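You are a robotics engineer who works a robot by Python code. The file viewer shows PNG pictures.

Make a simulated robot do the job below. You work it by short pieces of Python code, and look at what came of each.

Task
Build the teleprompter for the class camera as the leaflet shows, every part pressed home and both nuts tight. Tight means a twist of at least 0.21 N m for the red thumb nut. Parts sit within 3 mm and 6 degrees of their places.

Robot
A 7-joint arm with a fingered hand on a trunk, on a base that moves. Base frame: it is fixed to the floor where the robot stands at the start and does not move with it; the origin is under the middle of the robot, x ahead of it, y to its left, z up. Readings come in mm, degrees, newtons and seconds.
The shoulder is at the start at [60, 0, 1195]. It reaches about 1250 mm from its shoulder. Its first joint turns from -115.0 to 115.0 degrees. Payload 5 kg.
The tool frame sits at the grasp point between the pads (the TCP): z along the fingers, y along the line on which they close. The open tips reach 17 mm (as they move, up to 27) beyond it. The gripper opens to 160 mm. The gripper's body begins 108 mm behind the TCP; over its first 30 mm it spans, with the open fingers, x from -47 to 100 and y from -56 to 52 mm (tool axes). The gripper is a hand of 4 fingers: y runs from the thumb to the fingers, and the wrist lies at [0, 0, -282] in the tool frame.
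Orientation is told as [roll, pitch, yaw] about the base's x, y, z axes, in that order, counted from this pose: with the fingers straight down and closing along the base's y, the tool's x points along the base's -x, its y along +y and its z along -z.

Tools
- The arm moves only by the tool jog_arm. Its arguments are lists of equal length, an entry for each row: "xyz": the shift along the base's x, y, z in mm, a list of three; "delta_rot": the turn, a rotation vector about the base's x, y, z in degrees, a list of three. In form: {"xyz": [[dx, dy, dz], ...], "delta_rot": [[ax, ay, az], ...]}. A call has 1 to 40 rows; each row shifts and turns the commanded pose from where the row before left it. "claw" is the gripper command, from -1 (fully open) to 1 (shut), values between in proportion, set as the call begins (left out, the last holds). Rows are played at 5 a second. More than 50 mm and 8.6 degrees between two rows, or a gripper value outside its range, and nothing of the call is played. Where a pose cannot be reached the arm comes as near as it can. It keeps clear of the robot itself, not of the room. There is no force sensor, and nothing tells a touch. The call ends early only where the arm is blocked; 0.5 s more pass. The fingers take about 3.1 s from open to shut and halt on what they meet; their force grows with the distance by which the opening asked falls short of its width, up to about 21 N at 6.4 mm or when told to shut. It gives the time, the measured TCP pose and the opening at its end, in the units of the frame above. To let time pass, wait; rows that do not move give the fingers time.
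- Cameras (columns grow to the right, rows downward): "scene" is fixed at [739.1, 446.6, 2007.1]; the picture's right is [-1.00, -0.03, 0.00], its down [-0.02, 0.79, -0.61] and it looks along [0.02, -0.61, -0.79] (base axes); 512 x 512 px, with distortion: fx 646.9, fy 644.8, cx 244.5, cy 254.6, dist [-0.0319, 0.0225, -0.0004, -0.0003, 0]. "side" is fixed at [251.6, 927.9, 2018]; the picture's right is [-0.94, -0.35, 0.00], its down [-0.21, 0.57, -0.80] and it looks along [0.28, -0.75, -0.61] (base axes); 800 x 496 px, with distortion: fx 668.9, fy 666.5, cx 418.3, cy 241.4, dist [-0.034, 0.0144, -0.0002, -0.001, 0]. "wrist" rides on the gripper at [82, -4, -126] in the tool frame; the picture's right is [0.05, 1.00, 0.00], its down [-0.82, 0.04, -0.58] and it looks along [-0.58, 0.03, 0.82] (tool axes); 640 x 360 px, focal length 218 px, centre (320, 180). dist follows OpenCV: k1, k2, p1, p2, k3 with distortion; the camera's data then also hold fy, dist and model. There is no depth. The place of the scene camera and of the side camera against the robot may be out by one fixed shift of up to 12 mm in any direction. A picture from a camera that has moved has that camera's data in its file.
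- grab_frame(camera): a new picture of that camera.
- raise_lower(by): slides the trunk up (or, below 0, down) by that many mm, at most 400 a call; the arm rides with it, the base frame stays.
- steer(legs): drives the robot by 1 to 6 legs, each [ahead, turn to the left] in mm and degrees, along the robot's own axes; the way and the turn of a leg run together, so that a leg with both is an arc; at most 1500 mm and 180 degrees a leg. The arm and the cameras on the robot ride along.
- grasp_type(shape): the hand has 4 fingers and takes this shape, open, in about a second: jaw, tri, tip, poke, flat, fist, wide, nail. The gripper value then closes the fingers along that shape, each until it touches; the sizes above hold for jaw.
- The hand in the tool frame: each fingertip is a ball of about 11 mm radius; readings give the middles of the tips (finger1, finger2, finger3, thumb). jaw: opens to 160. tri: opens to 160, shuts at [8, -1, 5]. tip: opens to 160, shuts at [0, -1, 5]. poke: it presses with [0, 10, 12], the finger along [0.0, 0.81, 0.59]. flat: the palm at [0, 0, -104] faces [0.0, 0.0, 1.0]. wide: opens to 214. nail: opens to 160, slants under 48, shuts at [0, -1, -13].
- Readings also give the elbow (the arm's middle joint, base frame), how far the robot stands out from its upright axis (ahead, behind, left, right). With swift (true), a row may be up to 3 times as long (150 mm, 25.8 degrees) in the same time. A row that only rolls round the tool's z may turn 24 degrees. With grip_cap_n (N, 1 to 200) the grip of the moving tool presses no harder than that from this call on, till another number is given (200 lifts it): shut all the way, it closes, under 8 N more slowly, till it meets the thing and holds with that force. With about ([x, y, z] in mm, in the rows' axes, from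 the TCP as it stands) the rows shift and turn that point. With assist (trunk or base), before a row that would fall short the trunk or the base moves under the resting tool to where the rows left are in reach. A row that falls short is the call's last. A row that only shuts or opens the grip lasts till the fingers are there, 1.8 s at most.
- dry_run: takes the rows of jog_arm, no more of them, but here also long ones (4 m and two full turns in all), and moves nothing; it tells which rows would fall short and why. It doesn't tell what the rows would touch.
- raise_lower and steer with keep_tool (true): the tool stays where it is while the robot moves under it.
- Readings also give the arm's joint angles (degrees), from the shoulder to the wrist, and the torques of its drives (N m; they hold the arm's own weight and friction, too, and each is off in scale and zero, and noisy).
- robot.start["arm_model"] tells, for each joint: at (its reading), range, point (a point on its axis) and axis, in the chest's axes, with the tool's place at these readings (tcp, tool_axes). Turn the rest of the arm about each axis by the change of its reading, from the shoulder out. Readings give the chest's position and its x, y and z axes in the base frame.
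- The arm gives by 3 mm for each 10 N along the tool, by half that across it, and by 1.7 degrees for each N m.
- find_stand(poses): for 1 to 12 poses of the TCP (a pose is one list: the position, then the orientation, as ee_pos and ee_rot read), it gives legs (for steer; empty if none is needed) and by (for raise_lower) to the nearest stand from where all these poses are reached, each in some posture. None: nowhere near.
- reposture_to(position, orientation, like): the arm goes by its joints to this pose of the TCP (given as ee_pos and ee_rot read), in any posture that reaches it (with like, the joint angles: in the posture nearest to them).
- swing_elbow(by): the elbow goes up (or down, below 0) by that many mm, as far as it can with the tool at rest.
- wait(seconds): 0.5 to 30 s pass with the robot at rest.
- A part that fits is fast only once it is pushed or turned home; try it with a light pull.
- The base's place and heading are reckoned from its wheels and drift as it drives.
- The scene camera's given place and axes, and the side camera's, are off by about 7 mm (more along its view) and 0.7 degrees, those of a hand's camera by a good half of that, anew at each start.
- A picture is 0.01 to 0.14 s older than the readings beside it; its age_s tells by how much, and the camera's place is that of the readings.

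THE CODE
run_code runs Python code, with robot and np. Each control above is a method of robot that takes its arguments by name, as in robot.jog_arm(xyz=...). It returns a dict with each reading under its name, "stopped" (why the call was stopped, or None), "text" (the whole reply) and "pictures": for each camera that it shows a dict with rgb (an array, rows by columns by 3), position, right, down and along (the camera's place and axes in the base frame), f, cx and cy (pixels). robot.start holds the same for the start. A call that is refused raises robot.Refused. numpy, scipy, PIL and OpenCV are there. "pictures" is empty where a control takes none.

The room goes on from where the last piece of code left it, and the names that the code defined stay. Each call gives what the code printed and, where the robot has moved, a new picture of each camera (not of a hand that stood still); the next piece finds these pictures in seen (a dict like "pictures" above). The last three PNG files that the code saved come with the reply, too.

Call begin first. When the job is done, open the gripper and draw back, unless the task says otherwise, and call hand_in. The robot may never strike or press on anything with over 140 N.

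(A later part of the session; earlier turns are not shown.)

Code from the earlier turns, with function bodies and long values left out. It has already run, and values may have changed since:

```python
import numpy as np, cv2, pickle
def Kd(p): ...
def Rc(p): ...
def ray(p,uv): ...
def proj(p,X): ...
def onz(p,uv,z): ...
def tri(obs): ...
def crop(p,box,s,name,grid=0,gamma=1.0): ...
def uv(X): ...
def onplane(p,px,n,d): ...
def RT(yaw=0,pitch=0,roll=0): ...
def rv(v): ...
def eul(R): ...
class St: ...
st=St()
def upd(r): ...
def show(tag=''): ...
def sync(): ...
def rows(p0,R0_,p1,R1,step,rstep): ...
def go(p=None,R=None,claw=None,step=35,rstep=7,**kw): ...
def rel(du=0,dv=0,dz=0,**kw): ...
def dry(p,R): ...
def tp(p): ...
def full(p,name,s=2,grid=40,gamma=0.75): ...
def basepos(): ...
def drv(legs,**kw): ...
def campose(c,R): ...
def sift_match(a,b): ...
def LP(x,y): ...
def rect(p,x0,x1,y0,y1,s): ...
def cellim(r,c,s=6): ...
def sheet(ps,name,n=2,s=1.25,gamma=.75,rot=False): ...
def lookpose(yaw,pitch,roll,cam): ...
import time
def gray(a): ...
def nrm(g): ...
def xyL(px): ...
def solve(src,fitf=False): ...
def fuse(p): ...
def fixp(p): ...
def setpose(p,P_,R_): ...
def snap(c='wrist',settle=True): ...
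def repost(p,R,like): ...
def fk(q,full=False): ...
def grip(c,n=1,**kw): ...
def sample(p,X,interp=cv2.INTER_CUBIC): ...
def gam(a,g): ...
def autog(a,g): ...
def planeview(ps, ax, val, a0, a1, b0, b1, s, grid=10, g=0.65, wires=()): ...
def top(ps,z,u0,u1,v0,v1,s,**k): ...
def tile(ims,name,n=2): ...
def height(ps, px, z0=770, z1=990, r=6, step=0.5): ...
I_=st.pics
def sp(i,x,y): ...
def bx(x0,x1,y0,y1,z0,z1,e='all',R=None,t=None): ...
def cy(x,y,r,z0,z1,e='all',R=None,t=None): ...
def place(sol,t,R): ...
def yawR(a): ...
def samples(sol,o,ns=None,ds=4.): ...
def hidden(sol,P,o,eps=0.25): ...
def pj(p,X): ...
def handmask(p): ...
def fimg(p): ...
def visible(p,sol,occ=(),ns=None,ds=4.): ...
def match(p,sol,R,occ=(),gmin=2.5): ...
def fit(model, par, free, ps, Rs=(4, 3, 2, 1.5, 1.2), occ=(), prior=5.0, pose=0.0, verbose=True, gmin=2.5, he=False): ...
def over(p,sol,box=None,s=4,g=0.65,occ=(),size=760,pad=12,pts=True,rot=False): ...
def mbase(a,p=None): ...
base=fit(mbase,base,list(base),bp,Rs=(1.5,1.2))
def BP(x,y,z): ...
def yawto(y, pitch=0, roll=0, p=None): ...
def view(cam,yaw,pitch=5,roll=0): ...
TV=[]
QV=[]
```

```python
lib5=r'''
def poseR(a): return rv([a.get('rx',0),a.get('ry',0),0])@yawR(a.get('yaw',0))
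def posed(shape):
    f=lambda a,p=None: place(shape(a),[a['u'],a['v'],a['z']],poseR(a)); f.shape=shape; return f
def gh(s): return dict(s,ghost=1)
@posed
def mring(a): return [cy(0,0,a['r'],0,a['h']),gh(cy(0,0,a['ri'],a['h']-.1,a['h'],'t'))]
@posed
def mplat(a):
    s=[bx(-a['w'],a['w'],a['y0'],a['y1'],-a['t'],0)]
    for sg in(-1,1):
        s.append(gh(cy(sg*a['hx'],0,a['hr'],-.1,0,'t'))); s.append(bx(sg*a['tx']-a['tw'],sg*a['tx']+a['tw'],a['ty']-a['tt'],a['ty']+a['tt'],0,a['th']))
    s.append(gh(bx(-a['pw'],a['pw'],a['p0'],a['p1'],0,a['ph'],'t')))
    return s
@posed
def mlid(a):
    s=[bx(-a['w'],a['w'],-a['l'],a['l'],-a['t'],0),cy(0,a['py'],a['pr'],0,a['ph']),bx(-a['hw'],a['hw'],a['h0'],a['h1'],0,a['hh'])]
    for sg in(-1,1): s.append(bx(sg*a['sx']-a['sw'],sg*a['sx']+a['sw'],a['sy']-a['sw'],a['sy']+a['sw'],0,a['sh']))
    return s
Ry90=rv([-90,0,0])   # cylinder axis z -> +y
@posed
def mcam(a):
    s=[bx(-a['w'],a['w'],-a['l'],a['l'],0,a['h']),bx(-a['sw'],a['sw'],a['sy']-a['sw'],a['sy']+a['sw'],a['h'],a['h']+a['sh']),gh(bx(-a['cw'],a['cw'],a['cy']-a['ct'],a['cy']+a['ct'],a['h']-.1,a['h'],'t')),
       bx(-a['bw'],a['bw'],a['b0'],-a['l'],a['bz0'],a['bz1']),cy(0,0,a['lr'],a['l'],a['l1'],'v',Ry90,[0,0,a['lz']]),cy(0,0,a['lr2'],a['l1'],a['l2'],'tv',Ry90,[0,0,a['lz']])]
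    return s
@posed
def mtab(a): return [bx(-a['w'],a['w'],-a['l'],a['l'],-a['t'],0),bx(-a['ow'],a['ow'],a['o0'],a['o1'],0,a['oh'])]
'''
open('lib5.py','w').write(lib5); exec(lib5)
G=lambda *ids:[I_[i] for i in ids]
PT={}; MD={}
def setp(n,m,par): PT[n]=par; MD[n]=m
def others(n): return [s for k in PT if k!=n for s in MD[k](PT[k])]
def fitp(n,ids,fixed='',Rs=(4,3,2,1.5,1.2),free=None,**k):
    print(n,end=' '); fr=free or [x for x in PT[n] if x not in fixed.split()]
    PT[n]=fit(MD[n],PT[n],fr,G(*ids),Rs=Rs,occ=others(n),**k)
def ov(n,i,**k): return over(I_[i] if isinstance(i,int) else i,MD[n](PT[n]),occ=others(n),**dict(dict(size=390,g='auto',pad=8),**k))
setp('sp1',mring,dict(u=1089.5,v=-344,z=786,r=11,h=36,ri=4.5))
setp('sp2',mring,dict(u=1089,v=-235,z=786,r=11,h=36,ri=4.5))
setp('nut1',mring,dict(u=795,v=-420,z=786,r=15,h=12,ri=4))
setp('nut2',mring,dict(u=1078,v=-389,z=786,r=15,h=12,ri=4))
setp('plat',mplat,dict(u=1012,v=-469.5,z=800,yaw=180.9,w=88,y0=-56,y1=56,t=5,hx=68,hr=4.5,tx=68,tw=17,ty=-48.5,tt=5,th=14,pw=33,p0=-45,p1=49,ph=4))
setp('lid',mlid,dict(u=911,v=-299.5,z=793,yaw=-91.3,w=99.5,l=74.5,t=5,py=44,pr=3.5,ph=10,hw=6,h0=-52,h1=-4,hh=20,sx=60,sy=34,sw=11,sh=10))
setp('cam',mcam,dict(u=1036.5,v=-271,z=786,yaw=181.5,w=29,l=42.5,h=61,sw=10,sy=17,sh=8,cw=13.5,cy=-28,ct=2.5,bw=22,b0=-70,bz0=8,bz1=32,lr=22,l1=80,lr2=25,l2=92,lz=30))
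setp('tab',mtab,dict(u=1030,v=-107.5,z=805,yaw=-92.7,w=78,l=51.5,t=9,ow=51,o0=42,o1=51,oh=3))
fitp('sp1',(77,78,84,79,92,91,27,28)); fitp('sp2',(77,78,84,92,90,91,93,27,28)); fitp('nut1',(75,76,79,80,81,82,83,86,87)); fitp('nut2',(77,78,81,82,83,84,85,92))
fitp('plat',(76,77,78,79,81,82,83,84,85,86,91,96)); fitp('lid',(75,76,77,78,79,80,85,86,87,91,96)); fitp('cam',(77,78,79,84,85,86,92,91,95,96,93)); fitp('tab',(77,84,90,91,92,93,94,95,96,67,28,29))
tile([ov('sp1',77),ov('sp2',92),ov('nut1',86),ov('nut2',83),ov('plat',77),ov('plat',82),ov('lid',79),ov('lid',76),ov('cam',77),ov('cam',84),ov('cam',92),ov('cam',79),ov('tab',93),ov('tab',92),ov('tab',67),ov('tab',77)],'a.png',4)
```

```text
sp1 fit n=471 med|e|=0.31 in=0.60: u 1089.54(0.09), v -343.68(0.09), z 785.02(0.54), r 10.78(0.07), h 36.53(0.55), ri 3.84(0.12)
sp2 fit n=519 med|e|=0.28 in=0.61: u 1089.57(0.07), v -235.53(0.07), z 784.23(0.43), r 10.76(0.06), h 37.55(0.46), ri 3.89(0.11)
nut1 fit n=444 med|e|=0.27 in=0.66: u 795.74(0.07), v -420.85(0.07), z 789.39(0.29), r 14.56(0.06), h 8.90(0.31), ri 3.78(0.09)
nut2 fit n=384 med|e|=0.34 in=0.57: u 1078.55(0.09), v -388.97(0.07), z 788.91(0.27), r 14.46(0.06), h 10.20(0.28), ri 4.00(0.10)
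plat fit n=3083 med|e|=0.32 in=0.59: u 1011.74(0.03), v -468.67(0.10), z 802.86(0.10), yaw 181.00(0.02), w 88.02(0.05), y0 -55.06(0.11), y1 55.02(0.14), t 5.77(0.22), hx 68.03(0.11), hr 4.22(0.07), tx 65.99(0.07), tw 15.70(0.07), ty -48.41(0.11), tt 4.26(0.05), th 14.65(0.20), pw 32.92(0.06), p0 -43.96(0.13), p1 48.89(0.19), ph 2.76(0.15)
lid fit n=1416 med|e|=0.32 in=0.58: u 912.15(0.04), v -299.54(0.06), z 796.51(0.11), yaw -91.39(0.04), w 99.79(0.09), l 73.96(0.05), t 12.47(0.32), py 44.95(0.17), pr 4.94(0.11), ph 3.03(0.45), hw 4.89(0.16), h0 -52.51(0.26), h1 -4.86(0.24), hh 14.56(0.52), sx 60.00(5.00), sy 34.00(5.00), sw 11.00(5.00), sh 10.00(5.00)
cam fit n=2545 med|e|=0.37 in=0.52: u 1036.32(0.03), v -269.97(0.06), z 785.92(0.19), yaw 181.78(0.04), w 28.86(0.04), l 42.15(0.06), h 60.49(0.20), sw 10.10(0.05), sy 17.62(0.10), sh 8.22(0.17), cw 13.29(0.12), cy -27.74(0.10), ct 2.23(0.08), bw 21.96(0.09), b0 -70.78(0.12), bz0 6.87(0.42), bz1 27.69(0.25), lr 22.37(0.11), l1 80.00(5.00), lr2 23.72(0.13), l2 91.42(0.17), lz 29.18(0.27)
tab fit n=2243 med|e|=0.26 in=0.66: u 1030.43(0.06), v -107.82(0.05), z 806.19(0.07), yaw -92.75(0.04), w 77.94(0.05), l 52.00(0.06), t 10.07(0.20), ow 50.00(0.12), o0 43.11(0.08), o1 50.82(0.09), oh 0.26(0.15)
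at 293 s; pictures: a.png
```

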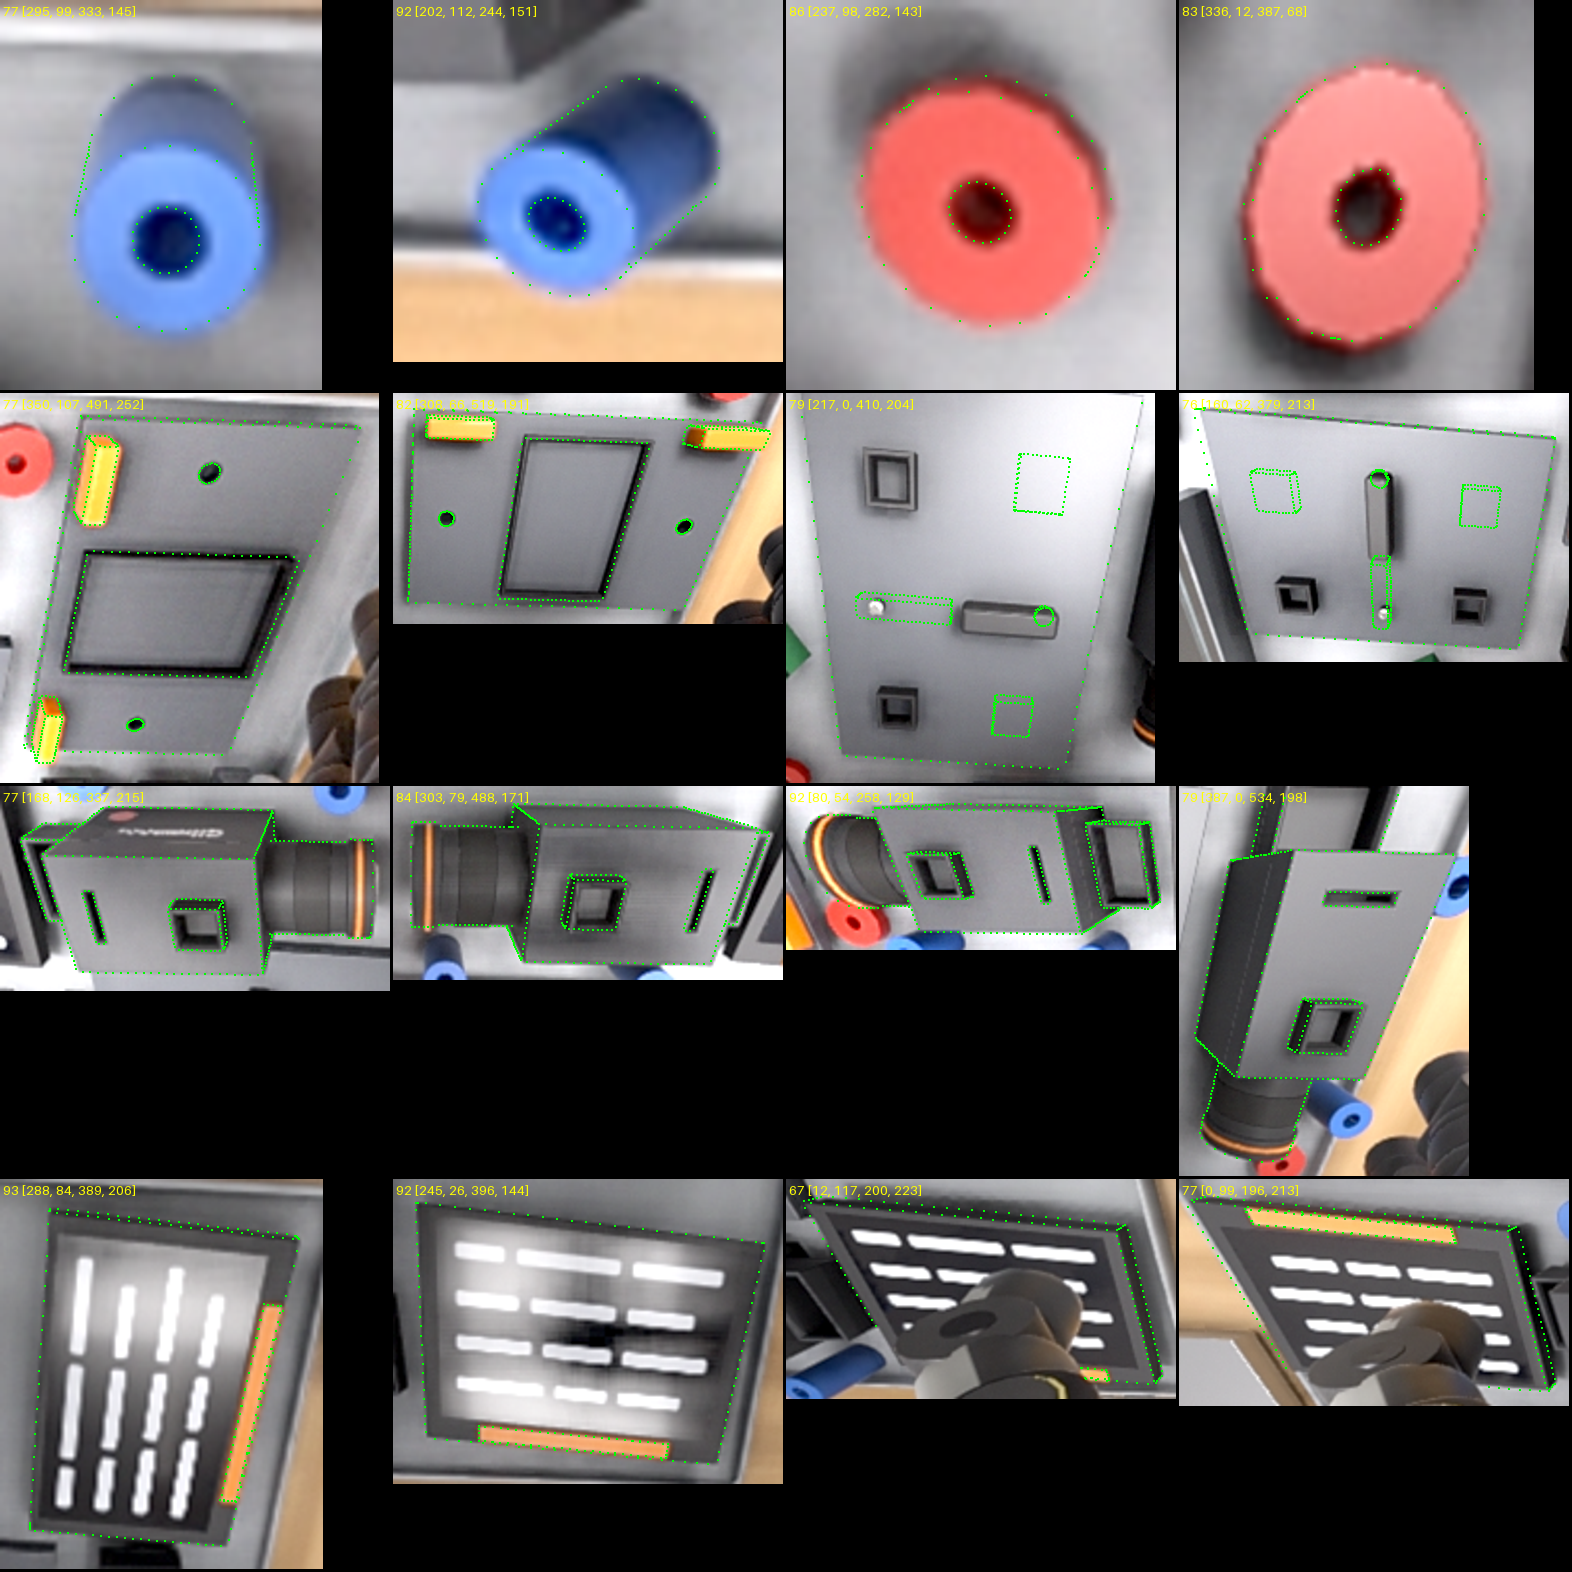

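```python
PT['lid'].update(yaw=88.6,t=5,pr=3.3,ph=9,hw=5,hh=18,h0=-52,h1=-4)
fitp('lid',(75,76,77,78,79,80,85,86,87,91,96))
ims=[planeview(I_[66],'v',-49,780,950,760,950,4,g='auto'),planeview(I_[87],'v',-98,780,950,760,950,4,g='auto'),planeview(I_[89],'v',-137,780,950,760,950,4,g='auto'),planeview(I_[26],'v',-187,780,950,760,950,4,g='auto')]
tile(ims,'a.png',2)
tile([top(I_[90],922,850,950,-210,-20,4,g='auto'),top(I_[95],922,850,950,-210,-20,4,g='auto'),top(I_[88],922,750,950,-210,-20,4,g='auto'),top(I_[94],922,750,950,-210,-20,4,g='auto')],'b.png',2)
```

```text
lid fit n=2844 med|e|=0.34 in=0.56: u 912.06(0.04), v -300.87(0.03), z 796.69(0.09), yaw 88.61(0.03), w 97.90(0.07), l 73.94(0.04), t 1.05(0.23), py 45.00(0.10), pr 2.85(0.07), ph 6.80(0.35), hw 6.23(0.06), h0 -49.10(0.13), h1 -1.22(0.14), hh 20.15(0.20), sx 58.57(0.07), sy 34.87(0.07), sw 11.13(0.04), sh 11.01(0.18)
at 293 s; pictures: a.png, b.png
```

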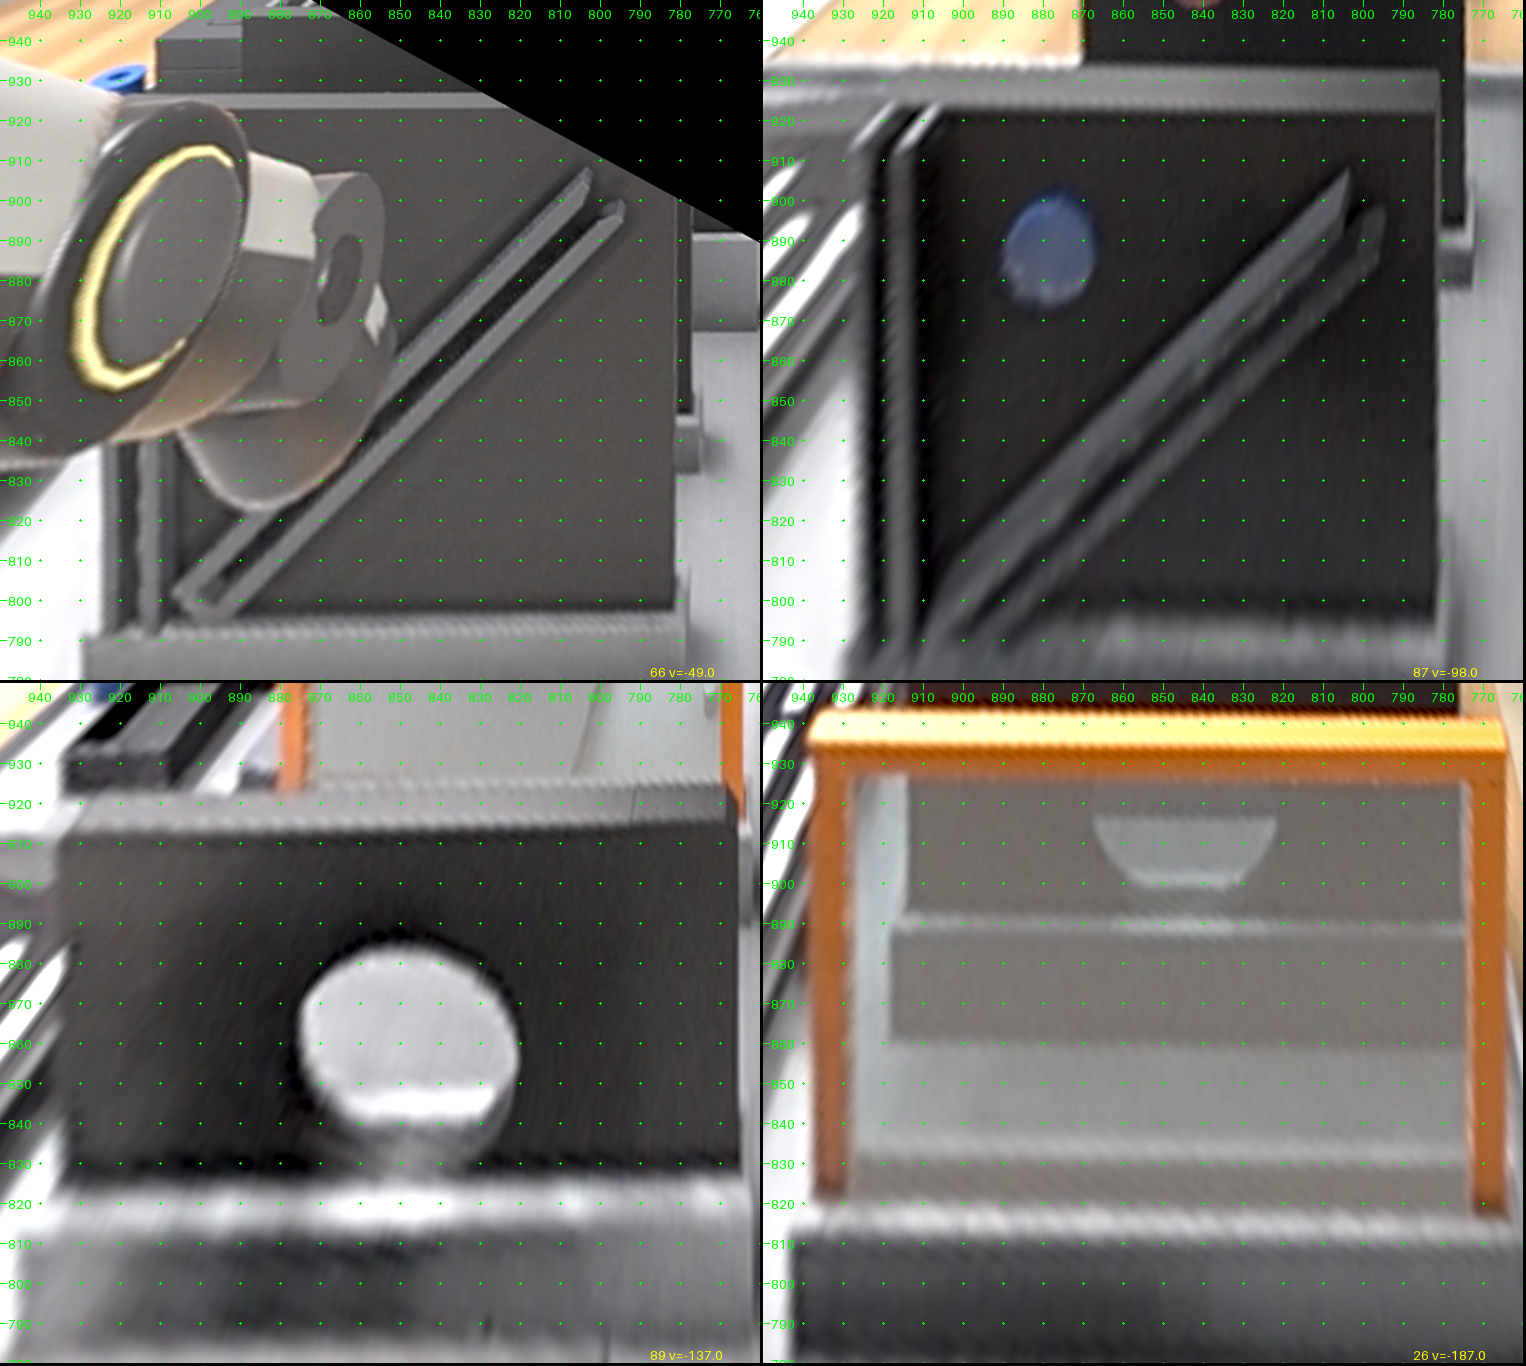

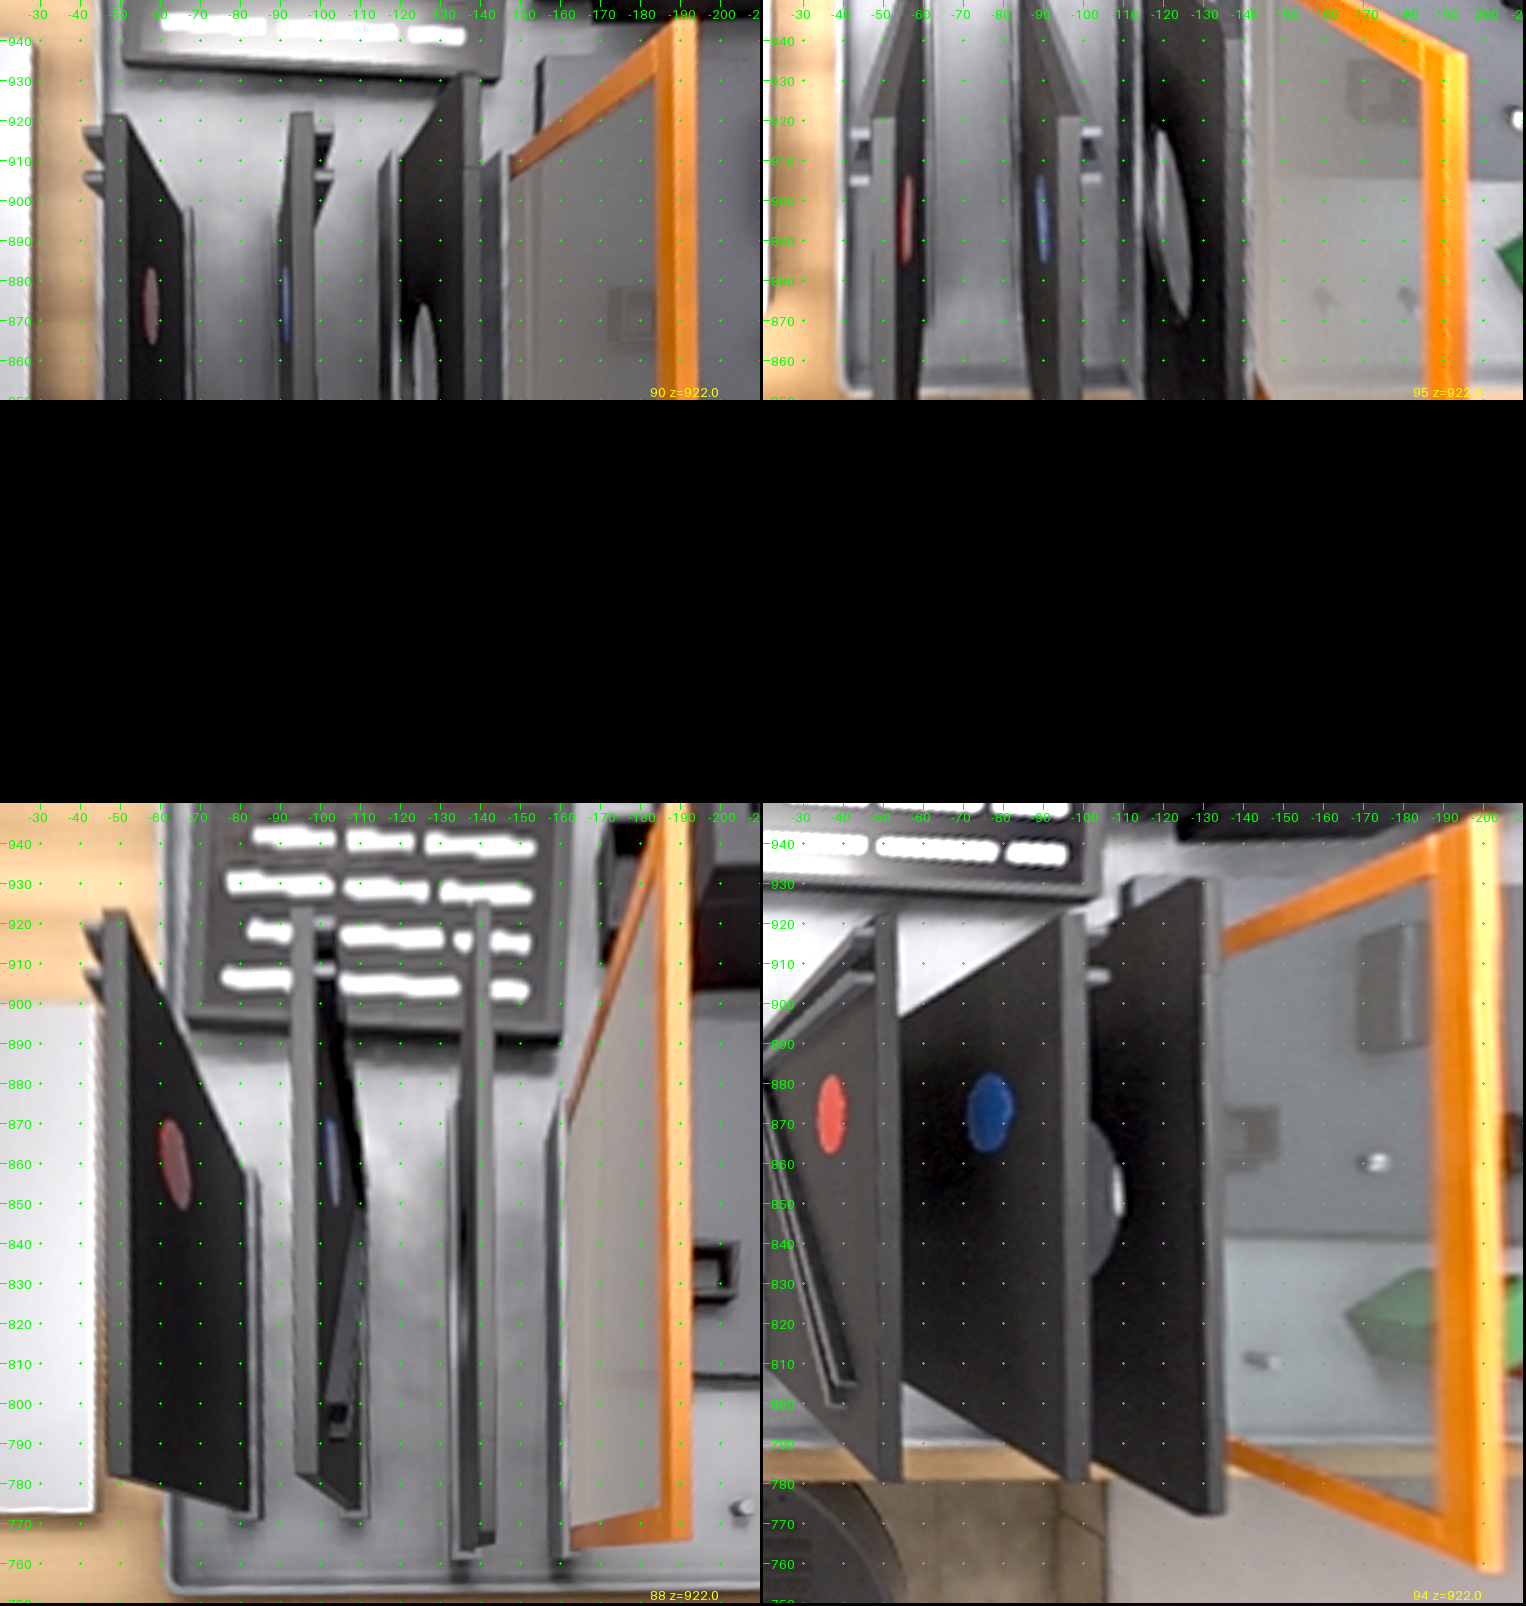

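```python
lib6=r'''
@posed
def mside(a):
    sg=a['sg']; t=a['t']; x0,x1=sorted((sg*t,sg*(t+a['rb'])))
    s=[bx(-t,t,-a['l'],a['l'],-a['h'],0)]
    for k in(-1,1):
        y=a['gy']+k*a['gw']; s.append(bx(x0,x1,y-1.4,y+1.4,-a['h']+14,-3,'v'))
        s.append(bx(x0,x1,a['d0'],a['d1'],k*a['dw']-1.4,k*a['dw']+1.4,'all',rv([a['da'],0,0]),[0,0,a['dz']]))
    s.append(gh(cy(0,0,a['dr'],-t-.1,t+.1,'tb',rv([0,90,0]),[0,a['doty'],a['dotz']]))); s[-1].pop('ghost')
    return s
@posed
def mback(a): return [bx(-a['w'],a['w'],-a['t'],a['t'],-a['h'],0),gh(cy(0,0,a['r'],-a['t'],a['t'],'tb',Ry90,[0,0,a['hz']]))]
@posed
def mglass(a):
    w,t,b=a['w'],a['t'],a['b']
    return [bx(-w,w,-t,t,-b,0),bx(-w,-w+b,-t,t,-a['h'],-b,'v'),bx(w-b,w,-t,t,-a['h'],-b,'v')]
@posed
def mbox(a): return [bx(-a['w'],a['w'],-a['l'],a['l'],0,a['h'])]
'''
open('lib6.py','w').write(lib6); exec(lib6)
sd=dict(t=3,l=70,h=136,rb=5.5,gy=-60,gw=4.5,d0=-68,d1=74,dw=4.5,da=45,dz=-75,dr=12,doty=-26,dotz=-30,rx=0,ry=0)
setp('red',mside,dict(sd,u=852,v=-50,z=923,yaw=90,sg=1)); setp('blue',mside,dict(sd,u=852,v=-96,z=923,yaw=90,sg=-1))
setp('back',mback,dict(u=851,v=-139,z=910,yaw=0,rx=0,ry=0,w=86,t=2.2,h=122,r=29,hz=-58))
setp('glass',mglass,dict(u=851,v=-185,z=935,yaw=0,rx=0,ry=0,w=87,t=2.5,b=9,h=148))
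for n,v,w,h in(('r1',-50,74,11),('r2',-96,74,11),('r3',-139,91,31),('r4',-185,91,31)): setp(n,mbox,dict(u=851.5,v=v,z=786,yaw=0,w=w,l=6,h=h))
allq=(87,88,89,90,91,93,94,95,96,24,25,26,28)
fitp('red',allq+(66,22,23,72,70),free='u v z yaw rx ry t l')
fitp('blue',allq,free='u v z yaw rx ry t l')
fitp('back',allq,free='u v z yaw rx ry t w r hz')
fitp('glass',allq+(76,86,85),free='u v z yaw rx ry t w b')
fitp('red',allq+(66,22,23,72,70),Rs=(3,2,1.5,1.2),fixed='sg h')
tile([ov('red',66,size=520),ov('red',22,size=520),ov('red',94,size=520),ov('blue',87,size=520),ov('back',89,size=520),ov('back',94,size=520),ov('back',95,size=520),ov('glass',95,size=520),ov('glass',26,size=520)],'a.png',3)
tile([top(I_[81],850,760,930,-590,-410,4.2,g='auto'),top(I_[82],850,760,930,-590,-410,4.2,g='auto'),top(I_[86],830,740,910,-590,-410,4.2,g='auto'),top(I_[83],815,800,970,-590,-410,4.2,g='auto')],'b.png',2)
```

```text
red fit n=3113 med|e|=0.37 in=0.52: u 851.35(0.05), v -49.70(0.04), z 924.87(0.06), yaw 90.36(0.03), rx -0.21(0.04), ry 0.09(0.04), t 2.76(0.03), l 69.55(0.05)
blue fit n=2829 med|e|=0.42 in=0.47: u 852.27(0.07), v -96.29(0.04), z 925.06(0.09), yaw 90.39(0.04), rx 0.17(0.04), ry 0.04(0.07), t 3.00(0.03), l 69.76(0.07)
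back fit n=1614 med|e|=0.42 in=0.48: u 852.33(0.08), v -139.23(0.05), z 910.92(0.10), yaw 0.16(0.04), rx -0.12(0.07), ry -0.03(0.08), t 0.01(0.04), w 86.87(0.06), r 29.83(0.16), hz -61.48(0.25)
glass fit n=1910 med|e|=0.40 in=0.50: u 852.74(0.05), v -184.80(0.04), z 934.87(0.08), yaw 0.43(0.03), rx -0.43(0.06), ry 0.09(0.05), t 2.07(0.03), w 87.20(0.04), b 8.46(0.07)
red fit n=3255 med|e|=0.34 in=0.55: t 2.98(0.03), l 69.55(0.04), rb 5.11(0.06), gy -59.51(0.07), gw 4.09(0.06), d0 -67.51(0.34), d1 74.42(0.22), dw 4.87(0.05), da 45.11(0.09), dz -74.84(0.12), dr 11.40(0.08), doty -24.68(0.11), dotz -35.12(0.16), rx -0.20(0.04), ry 0.03(0.05), u 851.45(0.06), v -49.56(0.04), z 924.79(0.07), yaw 90.40(0.03)
at 293 s; pictures: a.png, b.png
```

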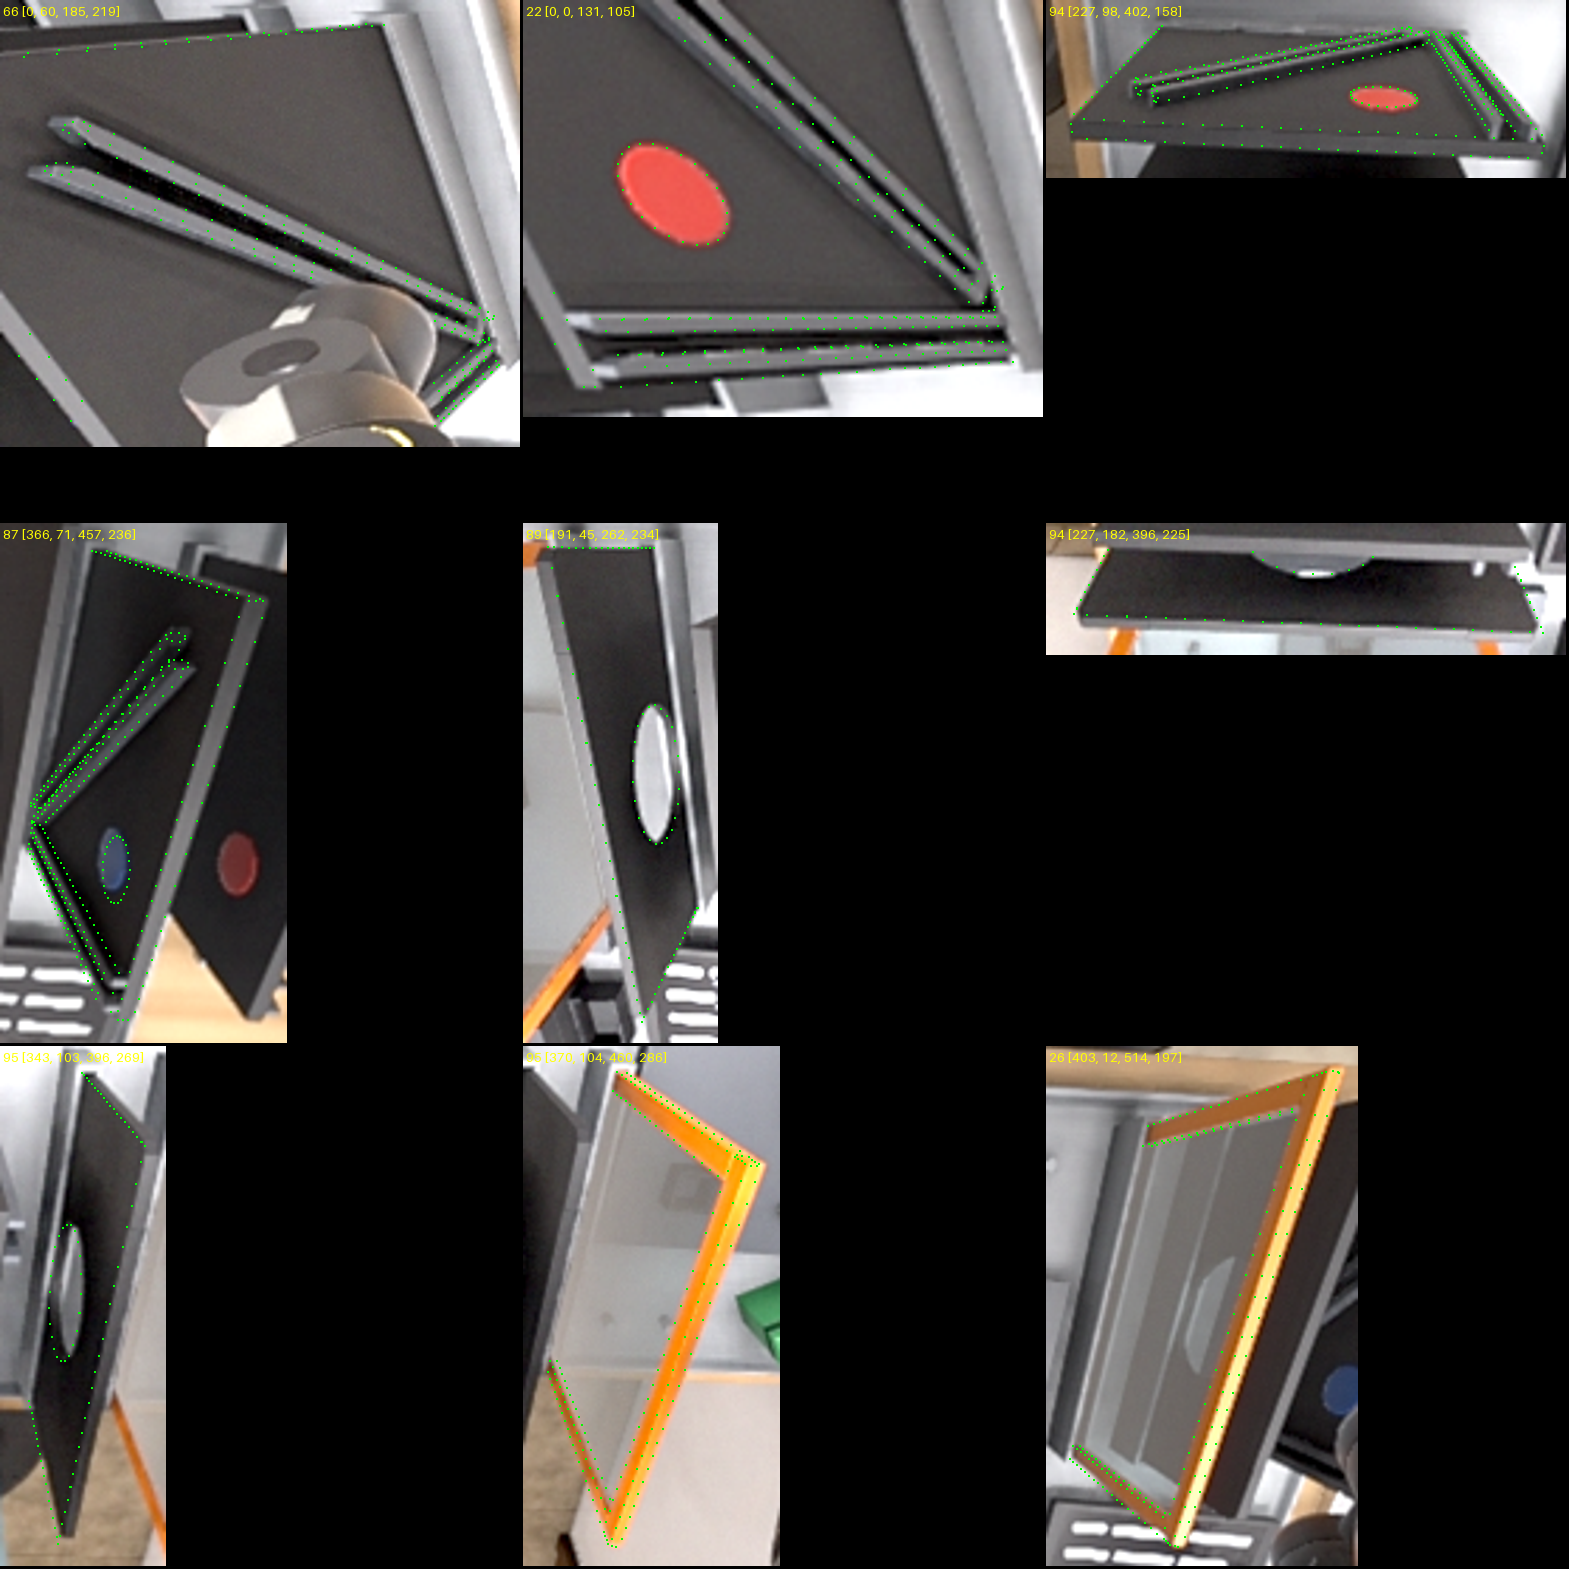

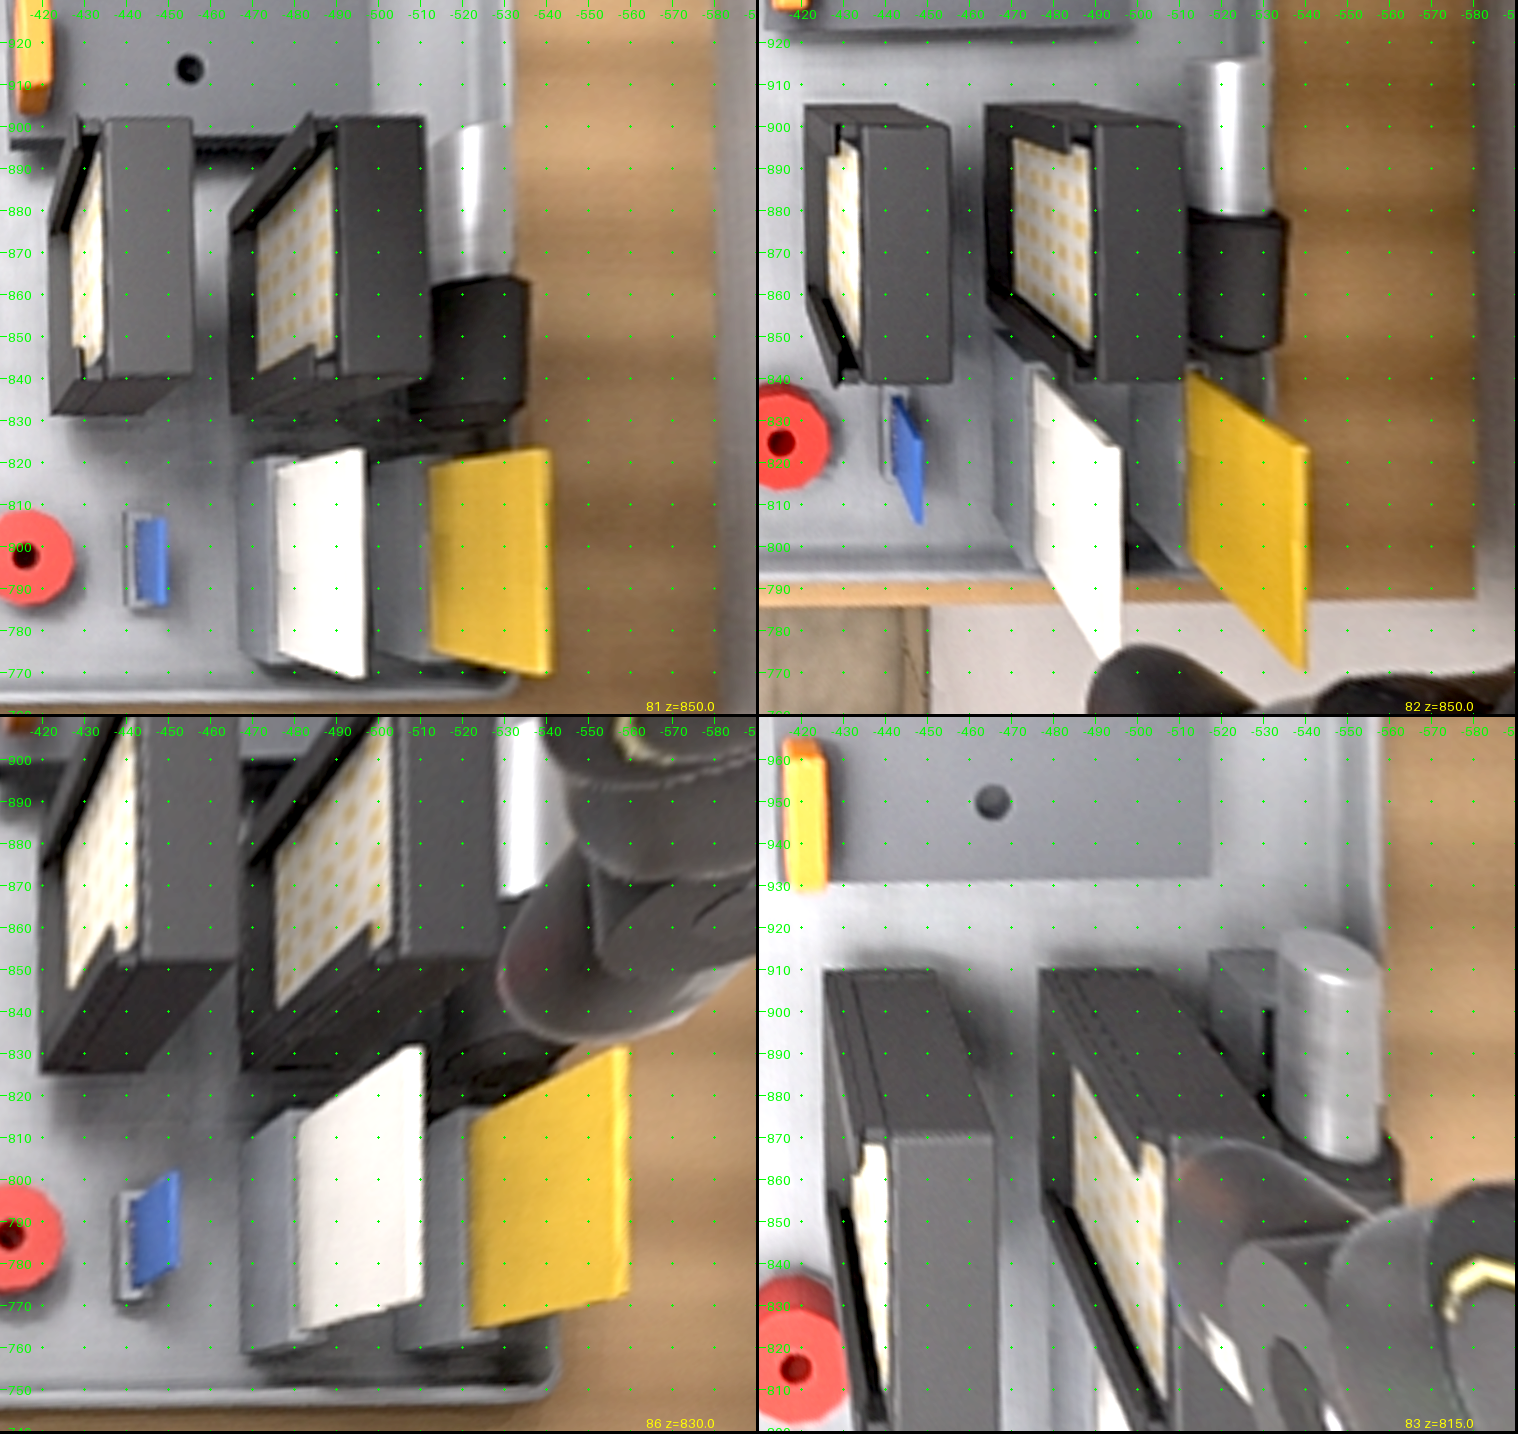

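```python
lib7=r'''
@posed
def mled(a):
    w=a['w']
    s=[bx(-w,w,a['y0'],a['y1'],-a['h'],0),bx(-w,-w+a['b'],a['y1'],a['y2'],-a['h'],a['dz'],'v'),bx(w-a['b'],w,a['y1'],a['y2'],-a['h'],a['dz'],'v'),bx(-w,w,a['y1'],a['y2'],-a['h'],-a['h']+a['bb'],'tb')]
    return s
@posed
def mcard(a): return [bx(-a['w'],a['w'],-a['t'],a['t'],-a['h'],0)]
@posed
def mmic(a): return [cy(0,0,a['r1'],a['y0'],a['y1'],'all',Ry90),cy(0,0,a['r2'],a['y1'],a['y2'],'all',Ry90)]
@posed
def mtally(a): return [cy(0,0,a['r'],0,a['h'],'vb')]
def world(ex=()):
    return [s for k in PT if k not in ex for s in MD[k](PT[k])]
def loc(p,ex=(),only=None,occ=(),Rs=(2,1.5,1.2),sd=0.5,verbose=False):
    W=world(ex) if only is None else [s for k in only for s in MD[k](PT[k])]
    if 'P0' not in p: p['P0'],p['R0']=fuse(dict(p,position=p['raw'][0],right=p['raw'][1][0],down=p['raw'][1][1],along=p['raw'][1][2]))
    setpose(p,p['P0'],p['R0'])
    fit(lambda a,q:W,{},[],[p],Rs=Rs,pose=sd,verbose=verbose,occ=occ); c=fit.cams[0]; setpose(p,c['P'],c['R']); return fit.x
'''
open('lib7.py','w').write(lib7); exec(lib7)
mbase.shape=None
setp('base',mbase,base)
for k in 't l rb gy gw d0 d1 dw da dz dr doty dotz'.split(): PT['blue'][k]=PT['red'][k]
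PT['back'].update(t=2,z=909,v=-139.5)
ld=dict(w=31,y0=-10,y1=10,y2=17,h=50,b=4.5,dz=-1,bb=6,rx=0,ry=0,yaw=0)
setp('led1',mled,dict(ld,u=871,v=-445,z=850)); setp('led2',mled,dict(ld,u=871,v=-501,z=850))
setp('white',mcard,dict(u=796.5,v=-495.5,z=850,yaw=0,rx=0,ry=0,w=27,t=1,h=62)); setp('yel',mcard,dict(u=796.5,v=-539.5,z=850,yaw=0,rx=0,ry=0,w=27,t=1,h=62))
setp('sd',mcard,dict(u=796,v=-455,z=819,yaw=0,rx=0,ry=0,w=12,t=1,h=32))
for n,v,w,l,h in(('r5',-495.5,30,4,27),('r6',-539.5,30,4,27),('r7',-455,15,4,8)): setp(n,mbox,dict(u=796.5,v=v,z=786,yaw=0,w=w,l=l,h=h))
setp('bat',mbox,dict(u=802,v=-322,z=786,yaw=-57,w=18,l=10,h=38))
setp('tally',mtally,dict(u=781.5,v=-379.5,z=786,r=11,h=14))
setp('mic',mmic,dict(u=880,v=-546,z=815,yaw=90,rx=0,ry=0,r1=10,r2=13,y0=-38,y1=10,y2=42))
t0=time.time()
co=(75,76,77,79,80,81,82,83,85,86,87,26,27,25)
fitp('led1',co,free='u v z yaw w y0 y2 h'); fitp('led2',co,free='u v z yaw w y0 y2 h')
for n in('white','yel','sd'): fitp(n,co,free='u v z yaw w rx')
fitp('bat',co+(78,88,89,96)); fitp('tally',co,free='u v r z'); fitp('mic',co,fixed='rx ry y1')
print(time.time()-t0)
tile([ov('led1',82),ov('led1',75),ov('led2',86),ov('white',81),ov('yel',86),ov('sd',86),ov('bat',79),ov('bat',86),ov('tally',79),ov('mic',83),ov('mic',75),ov('mic',26),ov('mic',82),ov('mic',85),ov('mic',77),ov('led1',80)],'a.png',4)
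```

```text
led1 fit n=2182 med|e|=0.35 in=0.54: u 869.48(0.04), v -443.63(0.04), z 851.17(0.12), yaw 0.40(0.07), w 30.54(0.04), y0 -12.13(0.10), y2 16.62(0.06), h 50.07(0.18)
led2 fit n=1847 med|e|=0.37 in=0.53: u 870.77(0.05), v -498.43(0.07), z 851.08(0.11), yaw 0.37(0.11), w 30.06(0.05), y0 -12.64(0.11), y2 16.77(0.09), h 49.42(0.17)
white fit n=610 med|e|=0.35 in=0.56: u 795.38(0.06), v -495.68(0.15), z 848.88(0.18), yaw 0.23(0.19), w 27.20(0.06), rx 1.27(0.44)
yel fit n=430 med|e|=0.26 in=0.61: u 795.68(0.07), v -540.59(0.22), z 848.17(0.23), yaw 0.60(0.24), w 27.11(0.07), rx 0.69(0.64)
sd fit n=347 med|e|=0.26 in=0.69: u 795.15(0.09), v -457.50(0.15), z 817.14(0.29), yaw 1.12(0.54), w 12.05(0.09), rx 0.66(0.86)
bat fit n=801 med|e|=0.39 in=0.51: u 803.35(0.06), v -323.30(0.07), z 786.05(0.29), yaw -58.49(0.21), w 18.91(0.07), l 11.28(0.06), h 38.33(0.32)
tally fit n=213 med|e|=0.33 in=0.57: u 784.29(0.14), v -380.80(0.11), r 10.53(0.11), z 784.91(0.32)
mic fit n=726 med|e|=0.36 in=0.54: u 882.15(0.09), v -545.40(0.13), z 814.58(0.18), yaw 89.36(0.22), r1 10.18(0.08), r2 14.54(0.12), y0 -31.48(0.15), y2 44.08(0.17)
3.5182254314422607
at 293 s; pictures: a.png
```

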